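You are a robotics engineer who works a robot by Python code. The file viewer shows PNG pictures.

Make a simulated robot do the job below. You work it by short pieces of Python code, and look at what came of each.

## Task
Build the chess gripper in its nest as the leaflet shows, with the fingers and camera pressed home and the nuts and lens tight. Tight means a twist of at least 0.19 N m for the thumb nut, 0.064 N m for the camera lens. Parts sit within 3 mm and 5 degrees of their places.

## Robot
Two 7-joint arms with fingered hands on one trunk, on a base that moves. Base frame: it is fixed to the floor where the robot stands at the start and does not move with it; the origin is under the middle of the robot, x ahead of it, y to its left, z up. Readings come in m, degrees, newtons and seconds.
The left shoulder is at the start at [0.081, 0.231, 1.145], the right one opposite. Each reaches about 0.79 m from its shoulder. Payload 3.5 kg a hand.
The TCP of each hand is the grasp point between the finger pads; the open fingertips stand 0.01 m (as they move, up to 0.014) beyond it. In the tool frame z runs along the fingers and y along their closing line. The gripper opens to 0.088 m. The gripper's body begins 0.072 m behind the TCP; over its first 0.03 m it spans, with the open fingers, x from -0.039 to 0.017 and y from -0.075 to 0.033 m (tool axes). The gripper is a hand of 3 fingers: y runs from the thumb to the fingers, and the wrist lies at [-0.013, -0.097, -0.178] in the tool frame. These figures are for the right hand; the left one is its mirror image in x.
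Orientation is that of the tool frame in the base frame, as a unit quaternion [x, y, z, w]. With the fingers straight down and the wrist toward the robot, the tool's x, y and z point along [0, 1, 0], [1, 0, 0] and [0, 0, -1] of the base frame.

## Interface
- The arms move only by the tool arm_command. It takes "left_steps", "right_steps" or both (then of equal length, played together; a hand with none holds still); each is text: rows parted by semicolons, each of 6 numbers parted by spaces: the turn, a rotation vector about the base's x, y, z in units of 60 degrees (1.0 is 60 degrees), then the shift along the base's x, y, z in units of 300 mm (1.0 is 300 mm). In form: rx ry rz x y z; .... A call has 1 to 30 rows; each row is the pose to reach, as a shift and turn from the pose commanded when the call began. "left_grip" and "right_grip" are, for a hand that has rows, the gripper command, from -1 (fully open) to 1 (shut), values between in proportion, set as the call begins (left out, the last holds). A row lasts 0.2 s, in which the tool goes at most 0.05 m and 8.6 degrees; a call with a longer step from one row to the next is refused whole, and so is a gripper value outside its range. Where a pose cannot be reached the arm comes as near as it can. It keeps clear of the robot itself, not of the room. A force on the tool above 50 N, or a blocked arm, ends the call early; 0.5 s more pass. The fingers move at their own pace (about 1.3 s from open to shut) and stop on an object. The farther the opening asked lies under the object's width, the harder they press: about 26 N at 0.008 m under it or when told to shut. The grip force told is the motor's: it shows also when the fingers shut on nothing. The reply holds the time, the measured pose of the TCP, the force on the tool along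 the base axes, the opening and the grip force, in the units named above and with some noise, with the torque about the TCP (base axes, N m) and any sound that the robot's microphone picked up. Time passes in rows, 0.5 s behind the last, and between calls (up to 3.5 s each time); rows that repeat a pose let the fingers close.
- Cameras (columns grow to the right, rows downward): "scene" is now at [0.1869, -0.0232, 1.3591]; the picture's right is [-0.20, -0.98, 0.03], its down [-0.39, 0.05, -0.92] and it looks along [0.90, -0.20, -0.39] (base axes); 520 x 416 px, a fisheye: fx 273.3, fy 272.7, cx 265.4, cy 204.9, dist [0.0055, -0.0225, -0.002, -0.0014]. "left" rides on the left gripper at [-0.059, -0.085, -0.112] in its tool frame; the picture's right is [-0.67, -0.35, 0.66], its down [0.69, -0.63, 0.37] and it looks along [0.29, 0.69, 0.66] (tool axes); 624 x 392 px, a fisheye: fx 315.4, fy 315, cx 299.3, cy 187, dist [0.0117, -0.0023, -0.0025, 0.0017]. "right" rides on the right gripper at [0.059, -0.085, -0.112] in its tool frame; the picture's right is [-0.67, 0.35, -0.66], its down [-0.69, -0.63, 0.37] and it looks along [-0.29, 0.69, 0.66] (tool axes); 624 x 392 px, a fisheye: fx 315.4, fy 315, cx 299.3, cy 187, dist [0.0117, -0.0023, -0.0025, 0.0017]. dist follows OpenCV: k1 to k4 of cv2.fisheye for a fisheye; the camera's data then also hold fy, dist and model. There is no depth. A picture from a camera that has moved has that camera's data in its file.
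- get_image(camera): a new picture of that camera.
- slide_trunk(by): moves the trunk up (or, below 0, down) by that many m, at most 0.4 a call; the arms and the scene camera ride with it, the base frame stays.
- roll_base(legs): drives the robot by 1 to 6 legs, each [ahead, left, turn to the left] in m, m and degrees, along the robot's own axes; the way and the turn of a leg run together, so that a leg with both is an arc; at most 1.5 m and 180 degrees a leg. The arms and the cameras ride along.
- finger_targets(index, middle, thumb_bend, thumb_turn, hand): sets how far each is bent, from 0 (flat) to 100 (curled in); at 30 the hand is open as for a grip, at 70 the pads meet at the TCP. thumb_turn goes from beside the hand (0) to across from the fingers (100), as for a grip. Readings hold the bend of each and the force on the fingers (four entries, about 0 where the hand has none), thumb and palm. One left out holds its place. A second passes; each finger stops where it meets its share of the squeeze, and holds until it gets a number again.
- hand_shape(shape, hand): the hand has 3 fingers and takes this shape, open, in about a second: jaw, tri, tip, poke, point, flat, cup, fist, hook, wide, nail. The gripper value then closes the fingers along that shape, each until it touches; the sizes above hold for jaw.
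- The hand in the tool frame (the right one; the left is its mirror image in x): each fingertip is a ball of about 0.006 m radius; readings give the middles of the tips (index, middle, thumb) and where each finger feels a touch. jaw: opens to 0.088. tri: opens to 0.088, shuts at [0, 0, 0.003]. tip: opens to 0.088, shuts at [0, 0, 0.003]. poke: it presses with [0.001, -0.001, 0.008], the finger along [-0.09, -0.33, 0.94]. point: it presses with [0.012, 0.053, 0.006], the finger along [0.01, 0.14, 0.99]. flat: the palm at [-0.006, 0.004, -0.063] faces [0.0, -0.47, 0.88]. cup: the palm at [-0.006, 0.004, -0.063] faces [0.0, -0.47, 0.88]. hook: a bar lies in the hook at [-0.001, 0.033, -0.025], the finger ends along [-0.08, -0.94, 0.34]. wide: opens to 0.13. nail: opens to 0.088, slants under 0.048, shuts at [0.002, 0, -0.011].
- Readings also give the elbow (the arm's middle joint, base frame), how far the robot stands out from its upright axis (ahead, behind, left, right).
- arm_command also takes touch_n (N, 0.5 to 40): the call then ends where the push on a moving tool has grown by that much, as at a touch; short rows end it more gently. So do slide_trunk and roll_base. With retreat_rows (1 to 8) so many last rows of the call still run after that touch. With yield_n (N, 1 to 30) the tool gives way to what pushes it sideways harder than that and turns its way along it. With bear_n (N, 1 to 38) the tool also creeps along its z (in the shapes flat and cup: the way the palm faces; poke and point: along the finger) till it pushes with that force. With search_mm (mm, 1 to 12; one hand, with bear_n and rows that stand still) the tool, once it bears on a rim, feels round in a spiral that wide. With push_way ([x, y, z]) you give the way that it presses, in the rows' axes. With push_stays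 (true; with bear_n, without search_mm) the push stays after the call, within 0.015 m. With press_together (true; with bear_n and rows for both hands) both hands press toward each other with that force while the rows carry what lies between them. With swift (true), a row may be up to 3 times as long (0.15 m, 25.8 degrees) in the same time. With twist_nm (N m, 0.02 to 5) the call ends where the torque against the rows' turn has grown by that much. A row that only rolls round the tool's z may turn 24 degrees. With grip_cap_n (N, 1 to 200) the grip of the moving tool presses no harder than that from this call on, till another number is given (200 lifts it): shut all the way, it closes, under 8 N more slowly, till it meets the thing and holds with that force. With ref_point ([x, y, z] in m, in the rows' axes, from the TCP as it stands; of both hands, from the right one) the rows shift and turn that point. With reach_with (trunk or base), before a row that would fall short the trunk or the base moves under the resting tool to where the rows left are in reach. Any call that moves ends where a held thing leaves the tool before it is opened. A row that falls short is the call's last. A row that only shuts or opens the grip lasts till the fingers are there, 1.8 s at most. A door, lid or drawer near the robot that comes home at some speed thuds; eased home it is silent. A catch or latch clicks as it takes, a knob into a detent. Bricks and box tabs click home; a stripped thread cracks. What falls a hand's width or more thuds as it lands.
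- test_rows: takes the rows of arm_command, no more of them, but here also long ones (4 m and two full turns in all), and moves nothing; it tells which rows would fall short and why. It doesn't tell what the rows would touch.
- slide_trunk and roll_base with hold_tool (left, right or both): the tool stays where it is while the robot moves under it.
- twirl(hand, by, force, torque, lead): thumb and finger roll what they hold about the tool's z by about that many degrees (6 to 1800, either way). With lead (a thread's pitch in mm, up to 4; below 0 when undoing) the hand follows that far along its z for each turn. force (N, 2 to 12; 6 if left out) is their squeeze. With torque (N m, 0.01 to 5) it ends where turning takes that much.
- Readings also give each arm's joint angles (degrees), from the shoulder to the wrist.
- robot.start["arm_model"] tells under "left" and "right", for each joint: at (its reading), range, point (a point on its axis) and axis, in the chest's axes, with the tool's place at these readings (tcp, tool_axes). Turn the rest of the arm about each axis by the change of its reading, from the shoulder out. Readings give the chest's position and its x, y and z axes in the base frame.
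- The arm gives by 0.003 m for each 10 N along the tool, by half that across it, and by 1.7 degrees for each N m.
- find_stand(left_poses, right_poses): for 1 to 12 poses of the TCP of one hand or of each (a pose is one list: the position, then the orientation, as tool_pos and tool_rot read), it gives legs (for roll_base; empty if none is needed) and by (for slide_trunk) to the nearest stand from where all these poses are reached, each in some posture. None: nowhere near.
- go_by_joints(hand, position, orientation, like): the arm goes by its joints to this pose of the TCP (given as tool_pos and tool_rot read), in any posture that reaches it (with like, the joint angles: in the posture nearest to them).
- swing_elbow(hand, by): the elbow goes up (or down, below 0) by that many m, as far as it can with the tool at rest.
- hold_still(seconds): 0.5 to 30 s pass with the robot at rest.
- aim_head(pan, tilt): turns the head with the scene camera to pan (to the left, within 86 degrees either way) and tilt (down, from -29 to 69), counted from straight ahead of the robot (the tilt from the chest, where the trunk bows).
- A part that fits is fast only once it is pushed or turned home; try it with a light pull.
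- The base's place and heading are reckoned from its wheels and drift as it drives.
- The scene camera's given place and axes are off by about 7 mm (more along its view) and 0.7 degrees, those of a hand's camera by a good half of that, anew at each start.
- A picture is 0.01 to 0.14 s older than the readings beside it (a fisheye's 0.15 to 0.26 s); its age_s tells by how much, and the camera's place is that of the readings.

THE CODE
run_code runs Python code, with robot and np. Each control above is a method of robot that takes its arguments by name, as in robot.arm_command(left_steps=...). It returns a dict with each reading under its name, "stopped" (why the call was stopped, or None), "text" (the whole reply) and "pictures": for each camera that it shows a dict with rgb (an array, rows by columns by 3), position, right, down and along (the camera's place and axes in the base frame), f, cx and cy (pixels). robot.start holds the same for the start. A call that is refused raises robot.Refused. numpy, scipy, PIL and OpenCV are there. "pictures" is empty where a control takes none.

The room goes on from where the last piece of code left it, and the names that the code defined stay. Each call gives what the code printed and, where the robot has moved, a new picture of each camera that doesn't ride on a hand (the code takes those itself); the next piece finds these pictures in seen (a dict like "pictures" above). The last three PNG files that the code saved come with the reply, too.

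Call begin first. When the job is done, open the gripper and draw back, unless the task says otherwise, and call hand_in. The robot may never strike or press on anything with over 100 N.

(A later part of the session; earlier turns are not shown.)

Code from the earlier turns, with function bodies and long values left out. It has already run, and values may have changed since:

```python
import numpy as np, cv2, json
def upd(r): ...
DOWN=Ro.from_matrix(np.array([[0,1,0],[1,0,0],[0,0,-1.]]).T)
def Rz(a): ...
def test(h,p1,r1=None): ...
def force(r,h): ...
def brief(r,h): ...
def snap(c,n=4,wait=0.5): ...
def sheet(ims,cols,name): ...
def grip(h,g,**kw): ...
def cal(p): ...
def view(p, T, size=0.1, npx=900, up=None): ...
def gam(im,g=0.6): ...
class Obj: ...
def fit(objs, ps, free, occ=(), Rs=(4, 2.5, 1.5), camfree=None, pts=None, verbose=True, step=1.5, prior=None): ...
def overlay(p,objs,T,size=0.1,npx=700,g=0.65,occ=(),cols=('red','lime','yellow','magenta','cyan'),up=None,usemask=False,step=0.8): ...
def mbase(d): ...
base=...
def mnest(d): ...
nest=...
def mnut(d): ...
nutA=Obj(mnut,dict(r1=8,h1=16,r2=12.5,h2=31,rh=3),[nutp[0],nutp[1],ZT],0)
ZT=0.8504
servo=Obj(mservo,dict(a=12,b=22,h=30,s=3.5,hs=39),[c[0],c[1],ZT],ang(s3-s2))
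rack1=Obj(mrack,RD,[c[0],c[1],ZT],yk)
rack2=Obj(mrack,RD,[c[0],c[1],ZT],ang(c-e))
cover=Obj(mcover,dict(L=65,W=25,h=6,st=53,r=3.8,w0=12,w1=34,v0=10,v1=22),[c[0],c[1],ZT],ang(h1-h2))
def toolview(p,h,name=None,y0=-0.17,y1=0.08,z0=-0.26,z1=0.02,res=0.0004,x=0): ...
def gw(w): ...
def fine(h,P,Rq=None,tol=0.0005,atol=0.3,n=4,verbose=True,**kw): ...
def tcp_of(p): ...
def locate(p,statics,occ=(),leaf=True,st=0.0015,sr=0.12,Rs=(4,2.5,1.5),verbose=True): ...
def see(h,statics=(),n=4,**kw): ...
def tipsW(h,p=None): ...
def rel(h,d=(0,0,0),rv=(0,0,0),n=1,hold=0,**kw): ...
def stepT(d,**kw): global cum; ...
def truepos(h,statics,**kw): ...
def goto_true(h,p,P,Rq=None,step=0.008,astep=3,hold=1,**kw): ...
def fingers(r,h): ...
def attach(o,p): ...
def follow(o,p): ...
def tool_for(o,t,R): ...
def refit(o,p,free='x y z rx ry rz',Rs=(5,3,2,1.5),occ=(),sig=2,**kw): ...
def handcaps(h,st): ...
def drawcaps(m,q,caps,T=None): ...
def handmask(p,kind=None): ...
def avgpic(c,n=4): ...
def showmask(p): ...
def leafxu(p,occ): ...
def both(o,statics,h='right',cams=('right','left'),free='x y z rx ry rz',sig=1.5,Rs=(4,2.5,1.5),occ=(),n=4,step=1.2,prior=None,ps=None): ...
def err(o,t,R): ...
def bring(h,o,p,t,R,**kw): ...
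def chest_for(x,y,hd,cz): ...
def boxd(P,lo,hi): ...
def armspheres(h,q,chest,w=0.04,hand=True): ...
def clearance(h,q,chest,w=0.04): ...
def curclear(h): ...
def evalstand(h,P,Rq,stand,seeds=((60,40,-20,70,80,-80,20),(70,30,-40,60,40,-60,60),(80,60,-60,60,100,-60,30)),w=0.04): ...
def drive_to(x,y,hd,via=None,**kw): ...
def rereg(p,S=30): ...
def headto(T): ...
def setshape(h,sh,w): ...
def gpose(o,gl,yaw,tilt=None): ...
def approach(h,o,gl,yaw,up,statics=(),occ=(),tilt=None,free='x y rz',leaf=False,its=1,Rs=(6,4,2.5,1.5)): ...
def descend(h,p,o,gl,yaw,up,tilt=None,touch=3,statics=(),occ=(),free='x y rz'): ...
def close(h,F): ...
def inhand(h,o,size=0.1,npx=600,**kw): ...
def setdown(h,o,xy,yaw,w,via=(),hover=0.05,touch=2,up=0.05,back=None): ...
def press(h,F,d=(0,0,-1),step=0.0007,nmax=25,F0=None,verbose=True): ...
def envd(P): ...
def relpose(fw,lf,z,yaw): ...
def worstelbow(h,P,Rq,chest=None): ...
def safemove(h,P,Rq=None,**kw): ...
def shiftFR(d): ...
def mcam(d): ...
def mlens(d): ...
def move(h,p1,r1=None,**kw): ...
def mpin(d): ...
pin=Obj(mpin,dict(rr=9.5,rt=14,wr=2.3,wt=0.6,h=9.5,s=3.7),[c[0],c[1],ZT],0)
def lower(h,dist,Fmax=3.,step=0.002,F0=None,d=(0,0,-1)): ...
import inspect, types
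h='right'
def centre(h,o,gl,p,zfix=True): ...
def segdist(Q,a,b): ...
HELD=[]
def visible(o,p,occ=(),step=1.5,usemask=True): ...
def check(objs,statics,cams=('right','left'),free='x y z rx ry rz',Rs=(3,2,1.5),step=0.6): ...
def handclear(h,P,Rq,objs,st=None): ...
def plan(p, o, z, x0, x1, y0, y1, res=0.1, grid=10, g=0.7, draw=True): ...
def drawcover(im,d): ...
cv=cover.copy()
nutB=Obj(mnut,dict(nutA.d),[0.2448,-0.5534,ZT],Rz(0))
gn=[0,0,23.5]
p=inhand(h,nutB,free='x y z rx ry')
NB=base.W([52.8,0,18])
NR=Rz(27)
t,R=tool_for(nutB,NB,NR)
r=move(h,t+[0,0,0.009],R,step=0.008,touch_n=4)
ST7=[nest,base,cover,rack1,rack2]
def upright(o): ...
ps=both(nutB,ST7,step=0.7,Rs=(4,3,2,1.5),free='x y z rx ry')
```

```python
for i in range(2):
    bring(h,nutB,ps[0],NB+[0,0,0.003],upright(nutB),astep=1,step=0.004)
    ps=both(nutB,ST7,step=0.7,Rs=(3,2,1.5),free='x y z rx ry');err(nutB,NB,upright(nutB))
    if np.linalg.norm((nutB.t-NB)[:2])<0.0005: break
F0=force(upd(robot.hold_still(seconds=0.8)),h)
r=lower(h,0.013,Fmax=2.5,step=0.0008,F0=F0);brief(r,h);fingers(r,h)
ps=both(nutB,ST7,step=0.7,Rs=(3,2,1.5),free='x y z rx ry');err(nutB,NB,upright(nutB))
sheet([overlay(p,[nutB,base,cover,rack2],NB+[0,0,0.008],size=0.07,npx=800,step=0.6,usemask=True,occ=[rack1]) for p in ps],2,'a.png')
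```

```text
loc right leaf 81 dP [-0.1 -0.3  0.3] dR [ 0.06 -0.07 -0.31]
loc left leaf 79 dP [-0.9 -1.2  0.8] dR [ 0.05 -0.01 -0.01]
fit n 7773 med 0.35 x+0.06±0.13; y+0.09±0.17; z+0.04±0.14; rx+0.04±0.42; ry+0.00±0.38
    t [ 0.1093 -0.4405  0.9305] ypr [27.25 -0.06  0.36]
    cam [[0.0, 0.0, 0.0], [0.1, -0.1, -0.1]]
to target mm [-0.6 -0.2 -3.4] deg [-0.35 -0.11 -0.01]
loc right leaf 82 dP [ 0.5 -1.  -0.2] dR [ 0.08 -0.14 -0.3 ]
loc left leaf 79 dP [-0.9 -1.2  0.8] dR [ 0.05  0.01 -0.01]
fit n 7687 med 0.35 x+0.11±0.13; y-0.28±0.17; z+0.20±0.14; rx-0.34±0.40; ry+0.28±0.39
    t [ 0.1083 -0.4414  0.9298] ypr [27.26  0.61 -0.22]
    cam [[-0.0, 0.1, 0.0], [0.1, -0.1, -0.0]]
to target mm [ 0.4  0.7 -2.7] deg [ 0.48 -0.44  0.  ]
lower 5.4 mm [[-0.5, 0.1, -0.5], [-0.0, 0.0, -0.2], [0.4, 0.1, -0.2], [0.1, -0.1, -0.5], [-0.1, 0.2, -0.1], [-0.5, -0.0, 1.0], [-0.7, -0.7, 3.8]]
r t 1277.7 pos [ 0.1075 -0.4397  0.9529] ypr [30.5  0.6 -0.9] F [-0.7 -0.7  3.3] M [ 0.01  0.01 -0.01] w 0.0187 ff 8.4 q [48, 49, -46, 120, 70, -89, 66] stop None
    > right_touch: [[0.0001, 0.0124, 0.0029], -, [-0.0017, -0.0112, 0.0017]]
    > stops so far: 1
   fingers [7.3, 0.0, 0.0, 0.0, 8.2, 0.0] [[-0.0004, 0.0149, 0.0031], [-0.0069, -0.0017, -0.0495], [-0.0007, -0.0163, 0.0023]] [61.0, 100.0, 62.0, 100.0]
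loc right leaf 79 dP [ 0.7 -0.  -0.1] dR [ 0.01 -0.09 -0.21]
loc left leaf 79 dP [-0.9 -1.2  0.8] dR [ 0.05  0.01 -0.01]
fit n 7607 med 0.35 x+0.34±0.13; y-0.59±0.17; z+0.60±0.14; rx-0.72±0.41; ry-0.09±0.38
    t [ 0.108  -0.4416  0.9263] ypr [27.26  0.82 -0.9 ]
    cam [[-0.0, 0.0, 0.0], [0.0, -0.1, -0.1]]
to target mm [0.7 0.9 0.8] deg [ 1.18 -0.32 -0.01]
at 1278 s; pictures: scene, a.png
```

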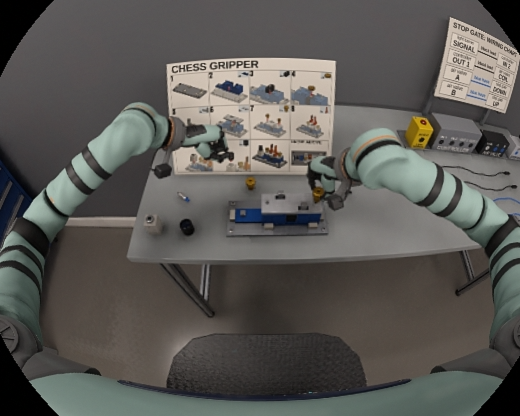

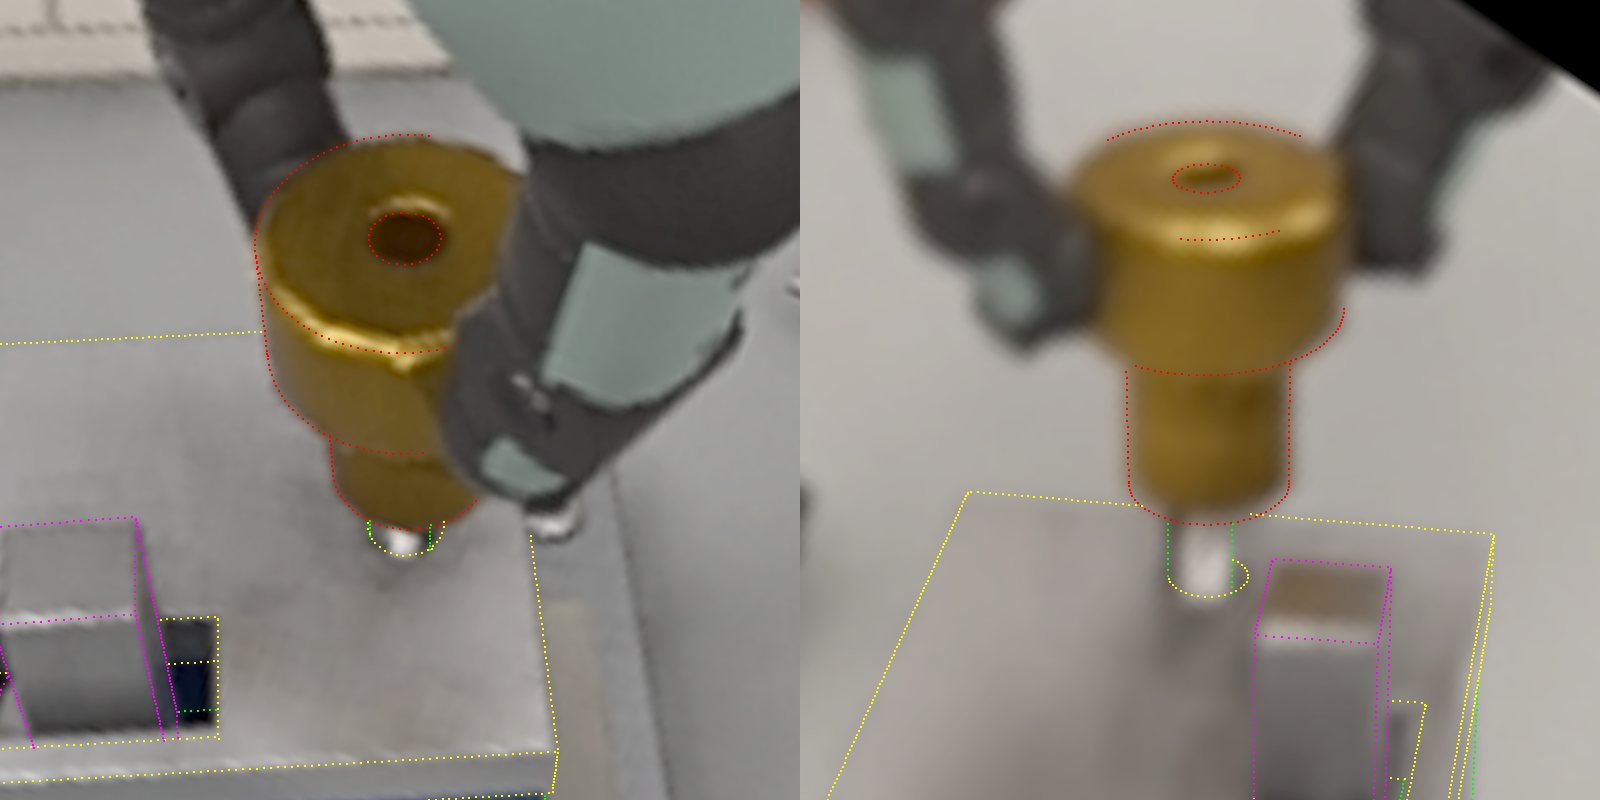

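```python
rel(h,[0,0,0.0028],n=2,hold=1)
ps=both(nutB,ST7,step=0.7,Rs=(3,2,1.5),free='x y z rx ry');err(nutB,NB,upright(nutB))
d=NB-nutB.t;rel(h,[d[0]*0.7,d[1]*0.8,0],n=1,hold=1)
ps=both(nutB,ST7,step=0.7,Rs=(3,2,1.5),free='x y z rx ry');err(nutB,NB,upright(nutB))
r=lower(h,0.011,Fmax=2.5,step=0.0007,F0=F0);brief(r,h);fingers(r,h)
ps=both(nutB,ST7,step=0.7,Rs=(3,2,1.5),free='x y z rx ry');err(nutB,NB,upright(nutB))
sheet([overlay(p,[nutB,base,cover,rack2],NB+[0,0,0.008],size=0.07,npx=800,step=0.6,usemask=True,occ=[rack1]) for p in ps],2,'a.png')
```

```text
loc right leaf 80 dP [-0.3 -0.3 -0.8] dR [ 0.04 -0.17 -0.26]
loc left leaf 78 dP [-0.9 -1.3  1. ] dR [ 0.05  0.01 -0.01]
fit n 7614 med 0.35 x-0.03±0.13; y+0.08±0.20; z-0.87±0.13; rx-0.48±0.47; ry+0.34±0.38
    t [ 0.108  -0.4415  0.9263] ypr [27.24  1.38 -1.17]
    cam [[-0.0, 0.1, 0.0], [0.0, -0.1, -0.1]]
to target mm [0.7 0.8 0.8] deg [ 1.67 -0.69 -0.02]
loc right leaf 80 dP [-0.4 -0.4 -1.1] dR [ 0.04 -0.16 -0.26]
loc left leaf 79 dP [-0.8 -1.2  0.8] dR [ 0.06 -0.   -0.01]
fit n 7605 med 0.35 x+0.01±0.13; y-0.06±0.20; z-0.00±0.13; rx-0.21±0.47; ry-0.07±0.38
    t [ 0.1081 -0.4416  0.9263] ypr [27.24  1.41 -1.36]
    cam [[-0.0, 0.1, 0.0], [0.1, -0.1, -0.1]]
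to target mm [0.6 0.9 0.9] deg [ 1.85 -0.63 -0.02]
lower 8.2 mm [[0.2, -0.0, -0.1], [0.1, 0.1, 0.7], [0.6, -0.4, -0.1], [0.4, 0.1, 0.2], [1.0, 0.4, -0.1], [1.2, 0.5, 0.3], [0.7, -0.0, 0.2], [0.4, 0.3, -0.4], [-0.2, -0.8, 0.6], [1.9, -0.5, 1.8], [1.5, 0.1, 1.9], [0.3, -0.7, 4.0]]
r t 1289.1 pos [ 0.1084 -0.439   0.9468] ypr [30.4  0.6 -0.9] F [ 0.3 -0.6  3.5] M [ 0.04 -0.02  0.02] w 0.0196 ff 8.4 q [47, 48, -46, 120, 69, -88, 65] stop None
    > right_touch: [[-0.0005, 0.0119, 0.0034], -, [-0.0002, -0.0113, 0.0018]]
    > stops so far: 1
   fingers [8.0, 0.0, 0.1, 0.0, 7.8, 0.0] [[-0.0004, 0.0149, 0.0031], [-0.0069, -0.0017, -0.0495], [0.0002, -0.0152, 0.0017]] [61.0, 100.0, 60.0, 100.0]
loc right leaf 76 dP [ 0.2 -0.9 -0.7] dR [ 0.15 -0.23 -0.31]
loc left leaf 79 dP [-0.8 -1.2  0.7] dR [ 0.05  0.01 -0.01]
fit n 7589 med 0.37 x+0.09±0.13; y+0.13±0.20; z+1.09±0.14; rx+0.61±0.45; ry+0.14±0.37
    t [ 0.1091 -0.4409  0.9201] ypr [27.27  1.15 -0.75]
    cam [[-0.0, 0.1, 0.0], [0.0, -0.1, -0.1]]
to target mm [-0.4  0.2  7. ] deg [ 1.19 -0.68 -0.01]
at 1290 s; pictures: scene, a.png
```

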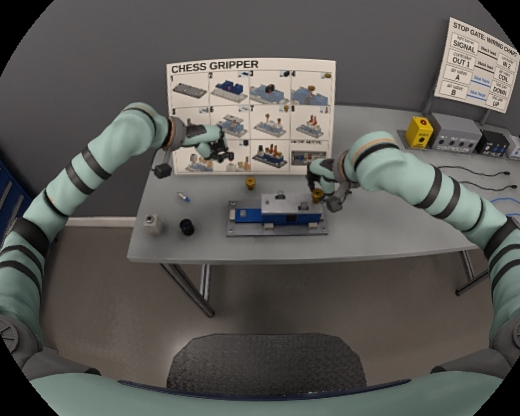

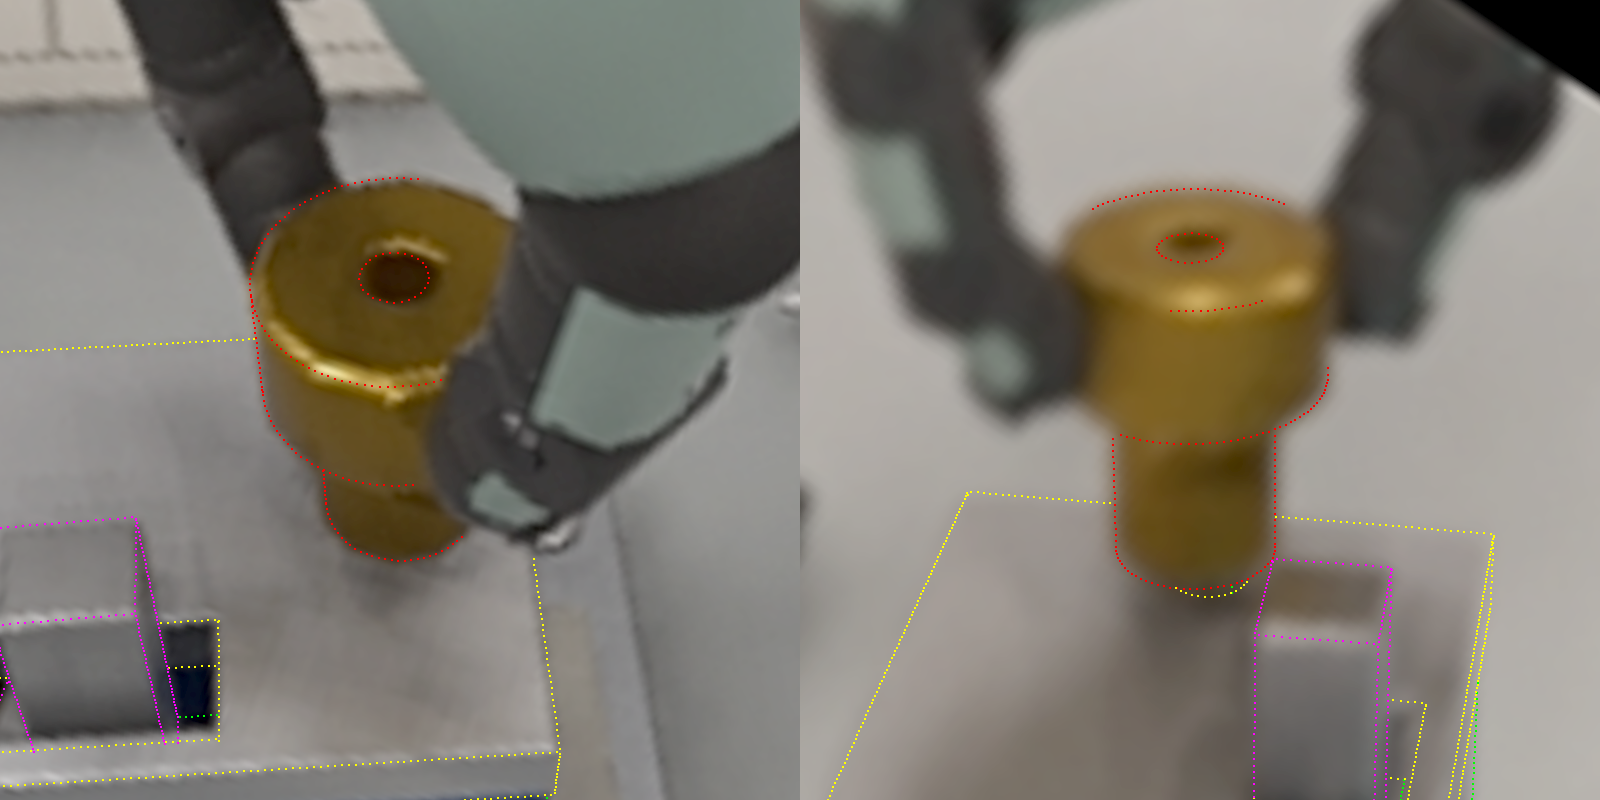

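```python
rel(h,[-0.0003,0,0.0004],n=1)
def tw(h,**kw):
    r=upd(robot.twirl(hand=h,**kw));brief(r,h);fingers(r,h);return r
r=tw(h,by=180,force=6,torque=0.12,lead=1.0);print(r['text'])
HELD[:]=[('right',nutB)]
def nutpose(o,statics=None):
    statics=statics or ST7
    ps=check([o],statics,free='x y z rx ry',Rs=(3,2,1.5),step=0.7);print('in base',np.round(base.L(o.t),2),'top',np.round(base.L(o.W([0,0,29.9])),2));return ps
ps=nutpose(nutB)
sheet([overlay(p,[nutB,base,cover,rack2],NB+[0,0,0.008],size=0.07,npx=800,step=0.6,usemask=True,occ=[rack1]) for p in ps],2,'a.png')
```

```text
r t 1302.7 pos [ 0.1082 -0.4385  0.9455] ypr [30.4  0.7 -0.9] F [ 0.2  0.9 -0.8] M [ 0.02 -0.01 -0.01] w 0.025 ff 0.1 q [47, 48, -46, 120, 69, -88, 65] stop None
    > stops so far: 1
    > fingers rolled: 185.0
    > strokes: 6
   fingers [0.0, 0.0, 0.0, 0.1, 0.1, 0.1] [[0.0071, 0.0177, 0.0021], [-0.0069, -0.0024, -0.0419], [-0.0071, -0.0186, 0.0013]] [59.0, 95.0, 62.0, 100.0]
time_s: 1302.7
left_tool_pos: [0.4906, -0.069, 0.9865]
left_tool_rot: [0.912, 0.39, 0.05, 0.119]
left_contact_force: [-0.1, -0.4, -0.3]
left_moment: [0.01, 0.0, 0.0]
left_gripper_width: 0.0002
left_finger_force: 0.0
left_shape: fist
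left_bend: [100.0, 100.0, 86.0, 85.0]
left_finger forces: [0.0, 0.0, 0.0, 0.0, 0.0, 0.1]
left_fingertips: [[-0.0049, -0.0045, -0.0477], [0.0084, -0.0064, -0.0482], [-0.0163, 0.0147, -0.0157]]
left_joint angles: [49.3, 48.3, -39.4, 102.5, 89.4, -60.1, 7.1]
left_elbow: [0.1524, 0.1801, 1.0826]
right_tool_pos: [0.4758, -0.2804, 0.9455]
right_tool_rot: [0.385, 0.923, -0.009, 0.005]
right_contact_force: [0.0, 0.9, -0.8]
right_moment: [0.02, -0.01, -0.01]
right_gripper_width: 0.025
right_finger_force: 0.1
right_shape: tip
right_bend: [59.0, 95.0, 62.0, 100.0]
right_finger forces: [0.0, 0.0, 0.0, 0.1, 0.1, 0.1]
right_fingertips: [[0.0071, 0.0177, 0.0021], [-0.0069, -0.0024, -0.0419], [-0.0071, -0.0186, 0.0013]]
right_joint angles: [47.6, 48.8, -46.8, 120.4, 69.0, -88.7, 65.6]
right_elbow: [0.3572, -0.6326, 1.0777]
trunk travel left (down, up): [-0.282, 0.173]
robot x, y, heading: [0.0103, -0.2904, 14.4]
stands out: [0.545, 0.262, 0.495, 0.493]
chest position: [0.0065, -0.2893, 1.2069]
chest axes: [[0.9647, 0.25, -0.0833], [-0.2509, 0.968, 0.0], [0.0806, 0.0209, 0.9965]]
head pan, tilt: [0.1, 50.1]
stops so far: 1
fingers rolled: 185.0
strokes: 6
loc right leaf 75 dP [0.3 0.5 0.1] dR [ 0.05 -0.11 -0.24]
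loc left leaf 79 dP [-0.9 -1.2  0.8] dR [ 0.06  0.   -0.  ]
fit n 7644 med 0.34 x+0.06±0.13; y+0.21±0.21; z-0.55±0.13; rx+0.73±0.48; ry-0.49±0.38
    t [ 0.1092 -0.4407  0.9195] ypr [27.28  0.39 -0.32]
    cam [[-0.0, 0.1, 0.0], [0.1, -0.1, -0.1]]
in base [52.78  0.48 10.4 ] top [52.54  0.58 40.3 ]
at 1304 s; pictures: scene, a.png
```

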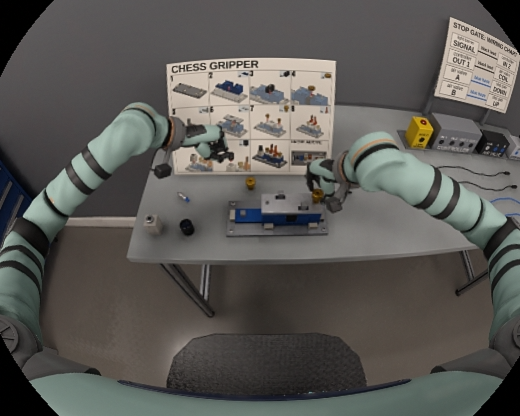

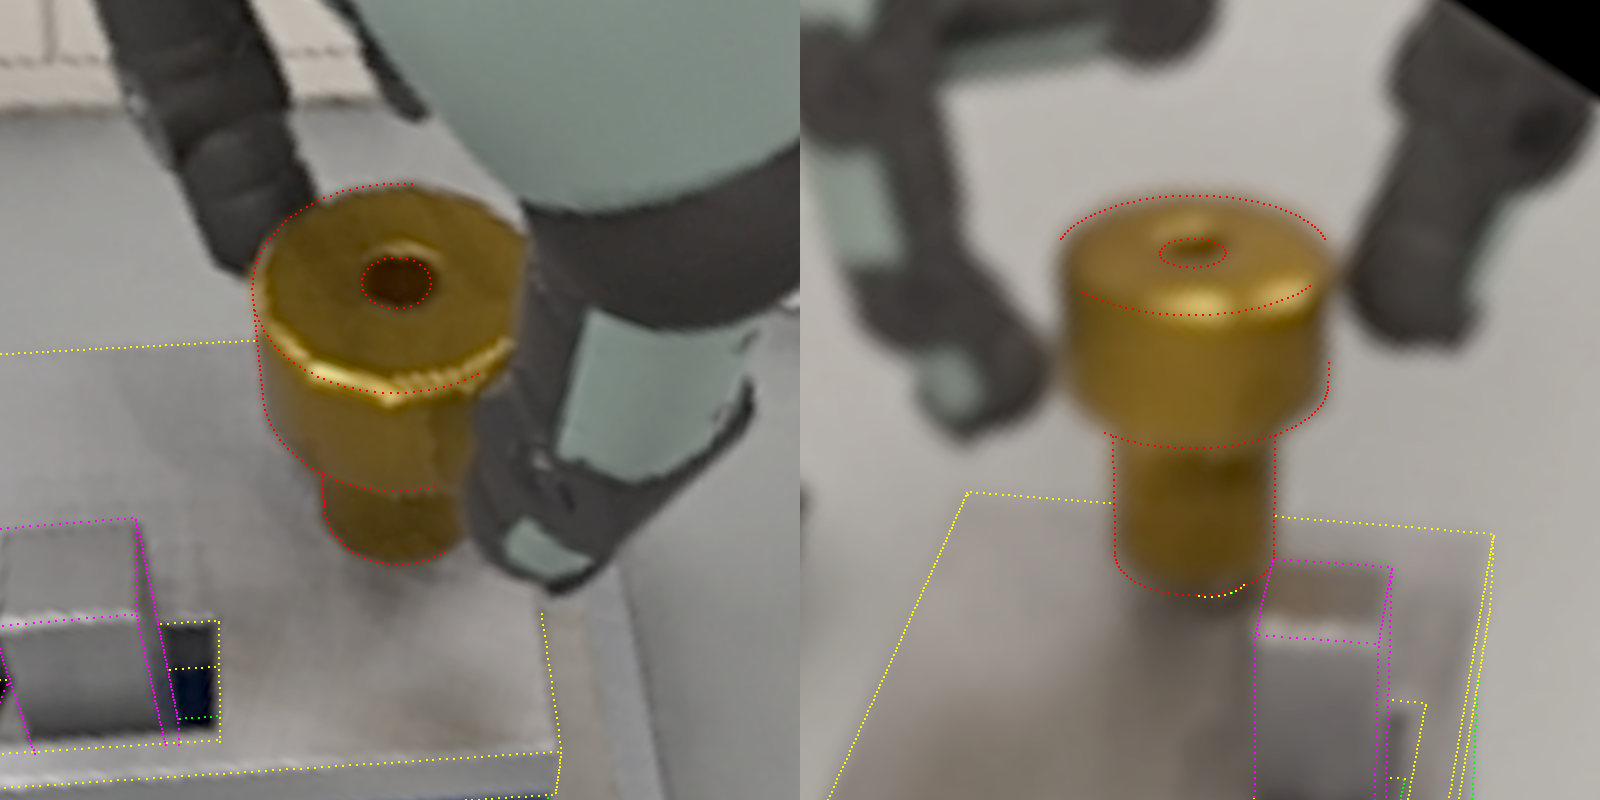

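```python
r=tw(h,by=800,force=7,torque=0.12,lead=1.0)
ps=nutpose(nutB);print('tips',np.round(nutB.L(tipsW(h,ps[0])),1).tolist())
sheet([overlay(p,[nutB,base,cover,rack2],NB+[0,0,0.008],size=0.07,npx=800,step=0.6,usemask=True,occ=[rack1]) for p in ps],2,'a.png')
```

```text
r t 1345.5 pos [ 0.108  -0.4388  0.9429] ypr [30.4  0.6 -0.9] F [-0.1  0.1 -0.1] M [ 0.    0.   -0.02] w 0.0275 ff 0.0 q [47, 48, -46, 120, 68, -88, 65] stop None
    > stops so far: 1
    > fingers rolled: 801.0
    > strokes: 20
   fingers [0.0, 0.0, 0.0, 0.0, 0.0, 0.1] [[0.0055, 0.0195, 0.0029], [-0.007, -0.0019, -0.0413], [-0.0059, -0.0184, 0.0033]] [58.0, 95.0, 61.0, 100.0]
loc right leaf 73 dP [ 0.4 -0.5 -0.4] dR [-0.01 -0.1  -0.14]
loc left leaf 79 dP [-0.9 -1.2  0.8] dR [ 0.06  0.   -0.  ]
fit n 7581 med 0.35 x-0.53±0.14; y+0.30±0.18; z-2.67±0.13; rx+0.88±0.43; ry+2.52±0.34
    t [ 0.1086 -0.4404  0.9169] ypr [27.32  2.22  1.62]
    cam [[-0.0, 0.0, 0.0], [0.1, -0.1, -0.0]]
in base [52.49 -0.06  7.73] top [52.71  1.36 37.6 ]
tips [[18.8, 3.4, 23.3], [-5.4, -3.8, 64.0], [-22.6, 0.4, 22.1]]
at 1347 s; pictures: scene, a.png
```

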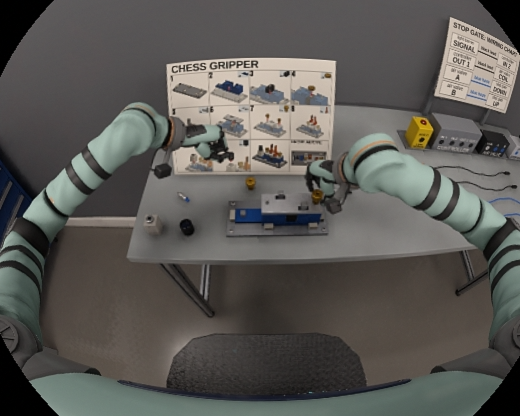

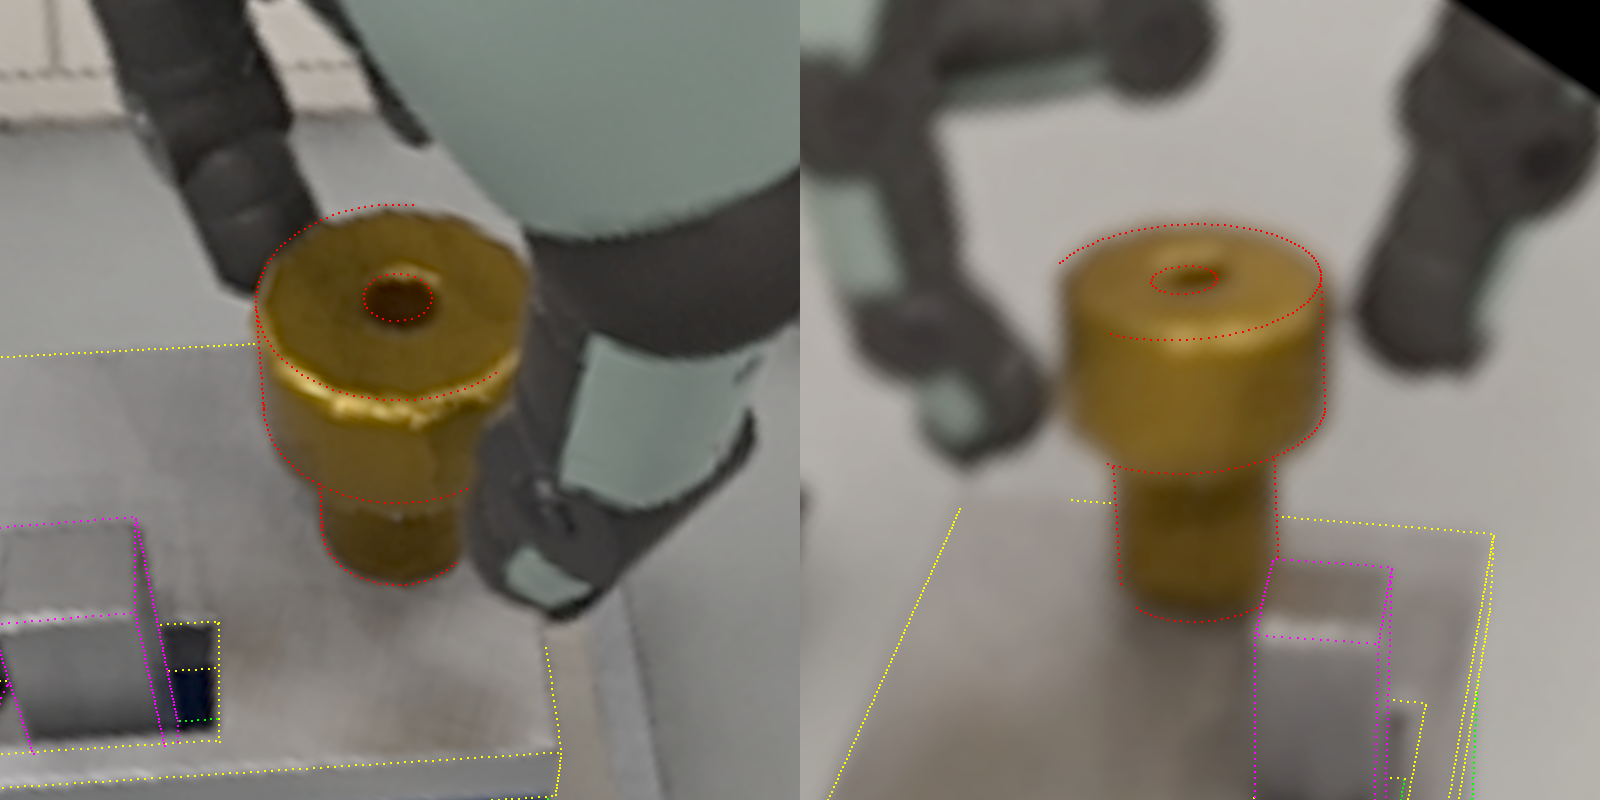

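```python
r=tw(h,by=360,force=8,torque=0.12,lead=1.0);print(r['text'][-300:])
nutB.R=upright(nutB)
ps=nutpose(nutB);print('tips',np.round(nutB.L(tipsW(h,ps[0])),1).tolist())
sheet([gam(view(p,NB+[0,0,0.006],0.06,700)) for p in ps],2,'a.png')
```

```text
r t 1380.7 pos [ 0.1085 -0.4391  0.9423] ypr [-13.2  -0.2  -0.1] F [ 0.6  0.9 -0.1] M [0.01 0.01 0.03] w 0.0259 ff 0.2 q [50, 36, -50, 119, 71, -132, 129] stop the twist at the wrist rose to the torque asked for
    > stops so far: 1
    > fingers rolled: 283.0
    > strokes: 9
   fingers [0.0, 0.1, 0.0, 0.1, 0.1, 0.0] [[-0.0007, 0.0185, 0.0023], [-0.0072, -0.0031, -0.0398], [-0.0008, -0.0192, 0.002]] [58.0, 94.0, 57.0, 100.0]
: [0.545, 0.262, 0.495, 0.433]
chest position: [0.0064, -0.289, 1.2069]
chest axes: [[0.9647, 0.25, -0.0833], [-0.2509, 0.968, -0.0003], [0.0806, 0.0212, 0.9965]]
head pan, tilt: [0.1, 50.1]
stops so far: 1
fingers rolled: 283.0
strokes: 9
stopped: the twist at the wrist rose to the torque asked for
loc right leaf 60 dP [-0.3  0.1  0.2] dR [-0.14  0.05 -0.26]
loc left leaf 79 dP [-1.2 -1.   0.4] dR [ 0.02 -0.14 -0.02]
fit n 6712 med 0.47 x+1.12±0.21; y-1.87±0.35; z-1.55±0.18; rx-1.78±0.57; ry-0.38±0.49
    t [ 0.1098 -0.4422  0.9153] ypr [27.31  0.48 -1.75]
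    cam [[0.1, 0.9, -0.0], [-0.4, -0.3, -0.4]]
in base [54.36  1.06  6.19] top [53.43  0.87 36.07]
tips [[15.1, -8.8, 25.5], [-5.9, -0.6, 67.6], [-13.5, 15.8, 26.1]]
at 1382 s; pictures: scene, a.png
```

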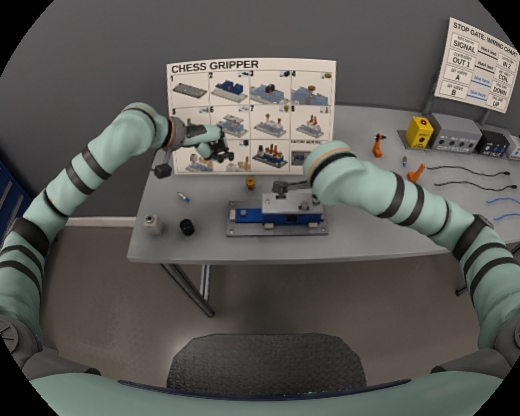

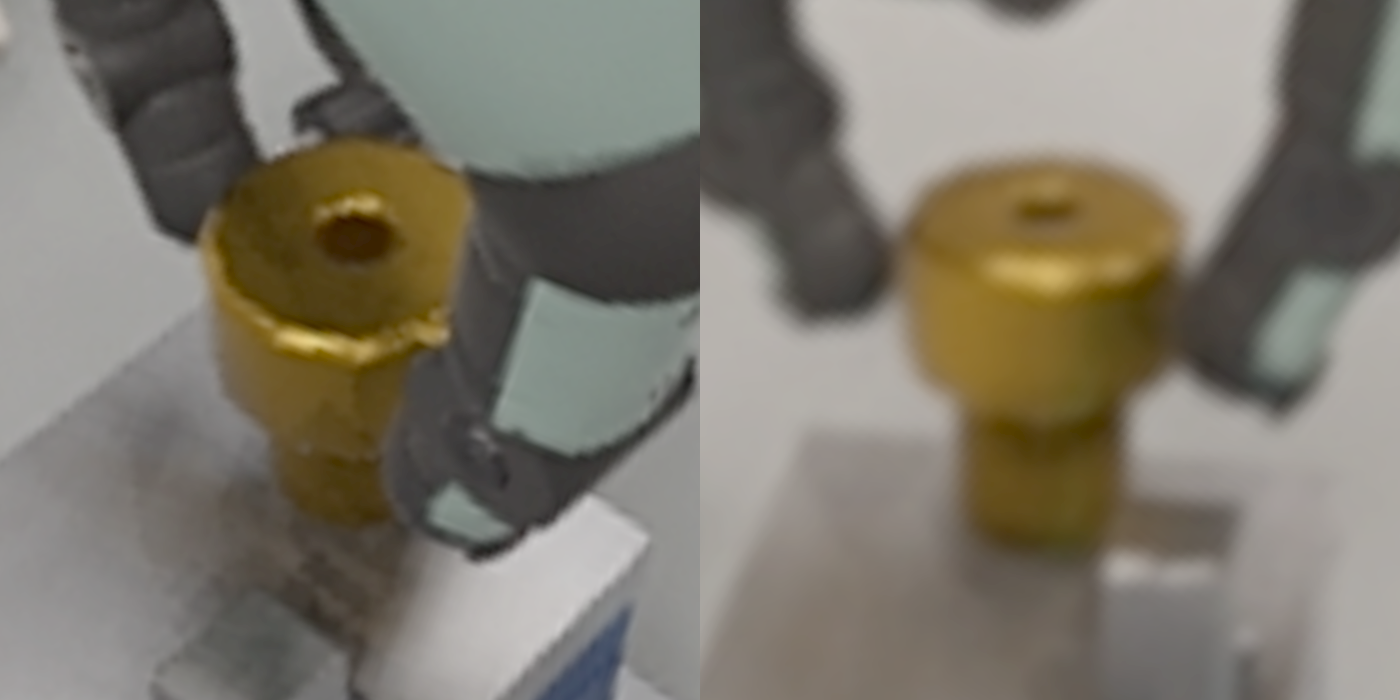

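```python
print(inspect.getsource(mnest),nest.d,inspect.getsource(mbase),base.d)
def refit_all(kids,cams=('right','left'),free='x y rz',extra_=()):
    allo=[base]+list(kids)+list(extra_)+[nest]
    loc=[(base.L(k.t),base.R.inv()*k.R) for k in kids]
    ps=[see(c,[nest],occ=allo) for c in cams]
    ps=fit([base,nest],ps,[free,''],occ=allo,Rs=(4,3,2,1.5),step=0.8,camfree=(0.001,0.1),pts=[leafxu(p,allo) for p in ps])
    for k,(t,R) in zip(kids,loc): k.t=base.W(t);k.R=base.R*R
    print('base in nest',np.round(nest.L(base.t),2),np.round((nest.R.inv()*base.R).as_euler('ZYX',degrees=True),2));return ps
print('before',np.round(nest.L(base.t),2),np.round((nest.R.inv()*base.R).as_euler('ZYX',degrees=True),2))
nutB.t=base.W([52.8,0,7.9]);nutB.R=Rz(27)
KIDS=[servo,pin,rack1,rack2,cover,nutB]
ps=refit_all(KIDS,free='x y z rx ry rz')
sheet([overlay(p,[base,nest,cover,nutB],base.W([0,0,-10]),size=0.2,npx=900,step=0.8,usemask=True,occ=[rack1,rack2]) for p in ps],2,'a.png')
```

```text
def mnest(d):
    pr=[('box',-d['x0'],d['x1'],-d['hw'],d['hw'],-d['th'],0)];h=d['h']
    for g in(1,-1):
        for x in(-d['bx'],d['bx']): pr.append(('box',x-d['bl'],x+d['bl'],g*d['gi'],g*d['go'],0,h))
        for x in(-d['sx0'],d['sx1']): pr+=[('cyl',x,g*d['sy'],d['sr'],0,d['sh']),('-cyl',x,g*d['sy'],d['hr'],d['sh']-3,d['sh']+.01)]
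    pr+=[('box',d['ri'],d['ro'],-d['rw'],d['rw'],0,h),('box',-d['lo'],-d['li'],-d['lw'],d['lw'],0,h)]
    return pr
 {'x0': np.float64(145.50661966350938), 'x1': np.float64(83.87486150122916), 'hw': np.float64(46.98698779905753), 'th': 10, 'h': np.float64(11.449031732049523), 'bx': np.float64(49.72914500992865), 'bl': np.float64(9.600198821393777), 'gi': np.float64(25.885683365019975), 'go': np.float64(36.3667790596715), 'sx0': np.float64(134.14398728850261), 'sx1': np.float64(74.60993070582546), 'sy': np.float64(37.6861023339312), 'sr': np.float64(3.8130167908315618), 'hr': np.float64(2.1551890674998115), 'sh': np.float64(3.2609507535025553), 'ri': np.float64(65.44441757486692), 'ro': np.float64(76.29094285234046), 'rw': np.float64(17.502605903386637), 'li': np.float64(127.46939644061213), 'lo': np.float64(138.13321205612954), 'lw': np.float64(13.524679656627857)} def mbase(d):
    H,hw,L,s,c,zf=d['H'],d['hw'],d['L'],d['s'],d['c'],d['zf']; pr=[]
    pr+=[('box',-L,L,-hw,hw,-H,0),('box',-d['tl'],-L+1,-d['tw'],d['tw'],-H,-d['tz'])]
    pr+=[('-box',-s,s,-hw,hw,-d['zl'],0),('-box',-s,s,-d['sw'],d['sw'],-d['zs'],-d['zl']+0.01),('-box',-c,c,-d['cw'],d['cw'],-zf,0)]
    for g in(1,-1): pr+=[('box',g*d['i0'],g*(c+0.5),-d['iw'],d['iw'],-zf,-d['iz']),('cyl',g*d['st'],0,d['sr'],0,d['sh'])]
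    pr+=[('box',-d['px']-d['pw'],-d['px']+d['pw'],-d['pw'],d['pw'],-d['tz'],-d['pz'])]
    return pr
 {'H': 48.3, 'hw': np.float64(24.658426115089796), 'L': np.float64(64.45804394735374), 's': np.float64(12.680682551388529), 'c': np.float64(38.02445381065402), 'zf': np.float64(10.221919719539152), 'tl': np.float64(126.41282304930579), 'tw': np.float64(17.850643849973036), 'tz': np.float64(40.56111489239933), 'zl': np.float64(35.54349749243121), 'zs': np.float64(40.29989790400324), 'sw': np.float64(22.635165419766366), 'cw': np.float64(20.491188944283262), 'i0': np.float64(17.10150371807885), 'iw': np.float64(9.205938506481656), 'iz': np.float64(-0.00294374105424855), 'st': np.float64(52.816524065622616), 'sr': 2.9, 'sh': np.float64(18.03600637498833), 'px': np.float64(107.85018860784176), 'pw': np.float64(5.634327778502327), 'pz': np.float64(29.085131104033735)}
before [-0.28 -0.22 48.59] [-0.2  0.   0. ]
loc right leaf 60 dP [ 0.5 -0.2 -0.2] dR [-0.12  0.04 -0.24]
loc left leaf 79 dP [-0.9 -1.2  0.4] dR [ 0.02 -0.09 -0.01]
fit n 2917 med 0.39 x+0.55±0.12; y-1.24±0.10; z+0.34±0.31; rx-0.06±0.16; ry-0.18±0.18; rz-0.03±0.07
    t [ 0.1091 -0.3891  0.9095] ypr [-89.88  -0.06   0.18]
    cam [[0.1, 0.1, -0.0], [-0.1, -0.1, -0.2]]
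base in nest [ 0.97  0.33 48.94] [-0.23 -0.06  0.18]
at 1383 s; pictures: scene, a.png
```

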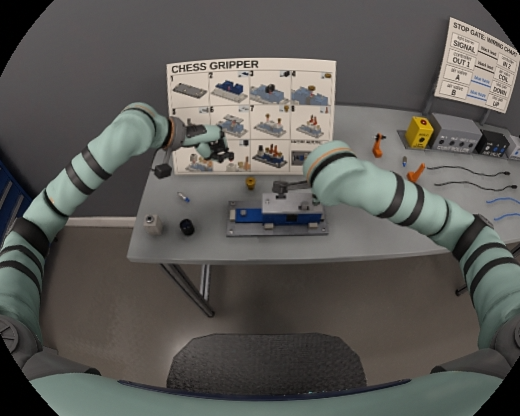

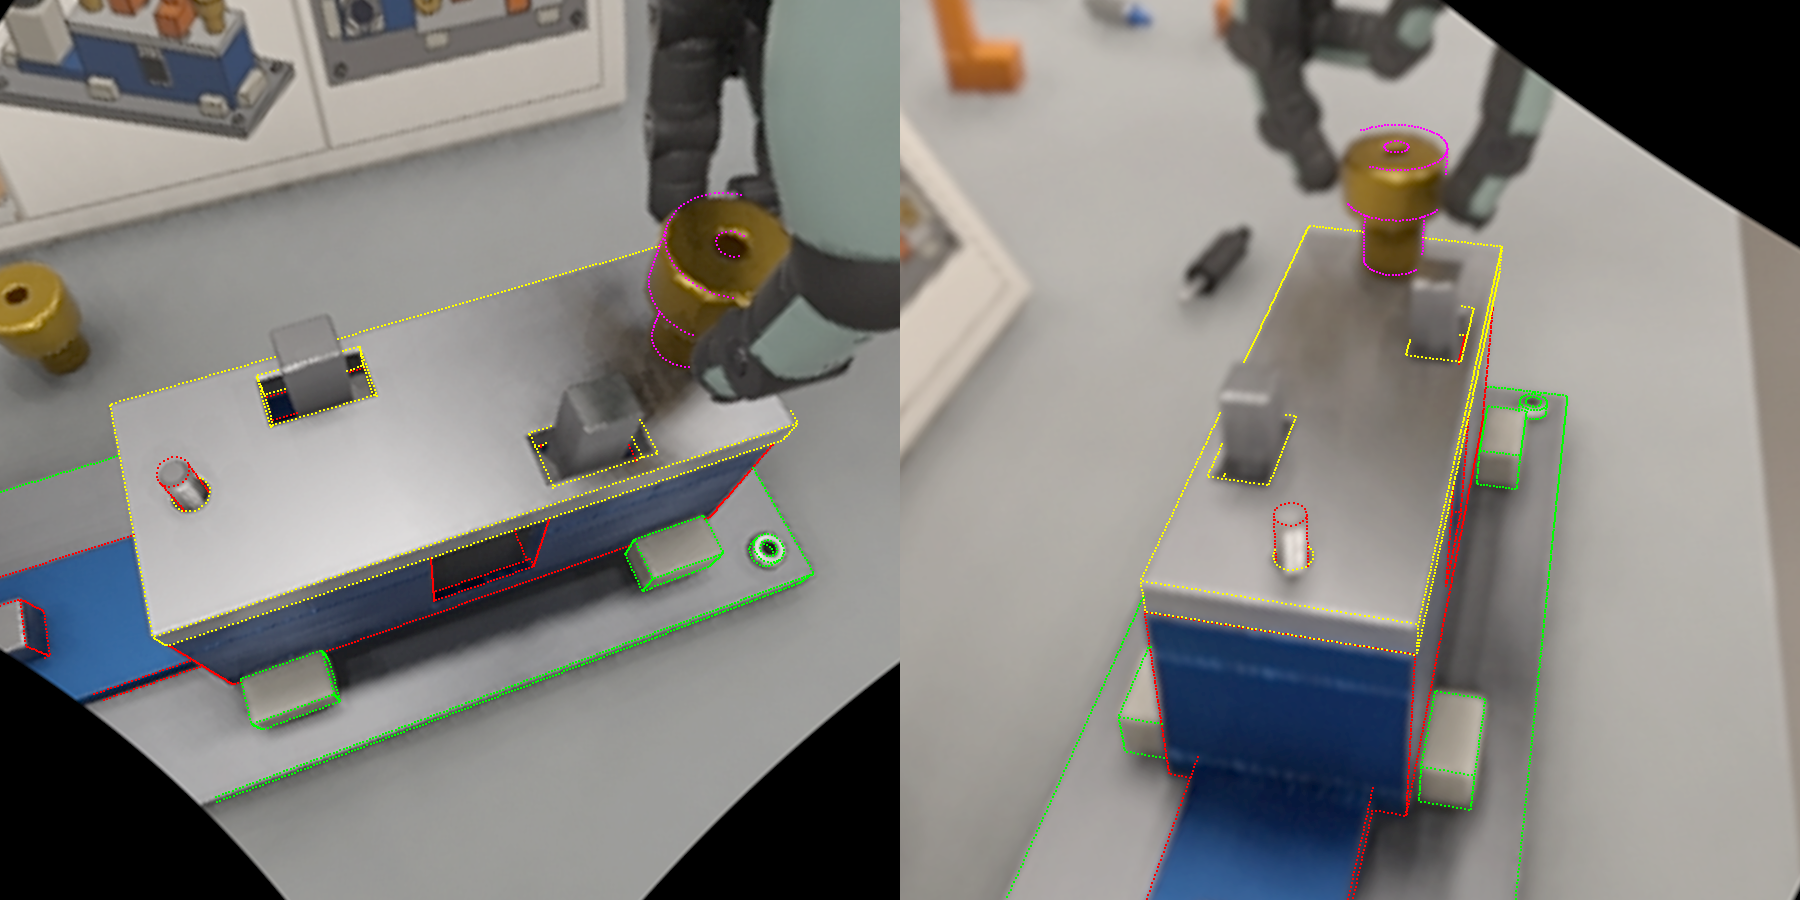

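```python
b0=base.t.copy();loc=[(base.L(k.t),base.R.inv()*k.R) for k in KIDS];base.t[2]=0.9092;base.R=Rz(base.ypr()[0])
for k,(t,R) in zip(KIDS,loc): k.t=base.W(t);k.R=base.R*R
grip(h,gw(0.034),grip_cap_n=200)
r=rel(h,rv=[0,0,58],n=15,hold=1,touch_n=4) ;brief(r,h)
ps=nutpose(nutB);print('tips',np.round(nutB.L(tipsW(h,ps[0])),1).tolist())
nutB.t=nutB.W([0,0,23])-[0,0,0.023];nutB.R=Rz(0)
centre(h,nutB,[0,0,23],ps[0])
ps=nutpose(nutB);print('tips',np.round(nutB.L(tipsW(h,ps[0])),1).tolist())
sheet([overlay(p,[nutB],NB+[0,0,0.006],size=0.07,npx=700,step=0.6,usemask=True) for p in ps],2,'a.png')
```

```text
r t 1387.1 pos [ 0.1087 -0.4394  0.9423] ypr [44.9 -0.6 -0.1] F [-0.7 -0.3  0. ] M [ 0.    0.02 -0.01] w 0.0335 ff 0.1 q [47, 51, -46, 116, 75, -76, 43] stop None
    > stops so far: 1
loc right leaf 103 dP [-0.1  1.1 -1.7] dR [ 0.11 -0.1  -0.31]
loc left leaf 79 dP [-1.  -1.7  0.7] dR [-0.03  0.15 -0.06]
fit n 7538 med 0.37 x+0.49±0.18; y-0.54±0.29; z-0.90±0.12; rx-1.54±0.57; ry-0.76±0.41
    t [ 0.1097 -0.4425  0.9162] ypr [26.98  0.02 -1.72]
    cam [[0.0, -0.0, -0.0], [0.1, -0.0, 0.1]]
in base [53.34  0.49  7.  ] top [52.53  0.09 36.89]
tips [[24.3, 10.0, 22.2], [1.0, -6.5, 65.5], [-20.0, -4.1, 22.9]]
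centre by mm [-0.6 -3.6  0.6]
loc right leaf 107 dP [-0.1 -0.5 -1. ] dR [ 0.14 -0.1  -0.23]
loc left leaf 79 dP [-0.9 -1.7  0.8] dR [-0.03  0.15 -0.06]
fit n 7588 med 0.37 x+0.20±0.17; y-0.23±0.25; z+0.05±0.12; rx-1.15±0.49; ry-0.65±0.39
    t [ 0.1096 -0.4421  0.9162] ypr [ 0.01 -0.65 -1.15]
    cam [[0.0, -0.0, 0.0], [0.1, -0.0, 0.1]]
in base [52.95  0.38  7.04] top [52.35  0.04 36.93]
tips [[16.6, 16.0, 22.2], [3.2, -9.1, 65.6], [-16.5, -16.7, 23.0]]
at 1390 s; pictures: scene, a.png
```

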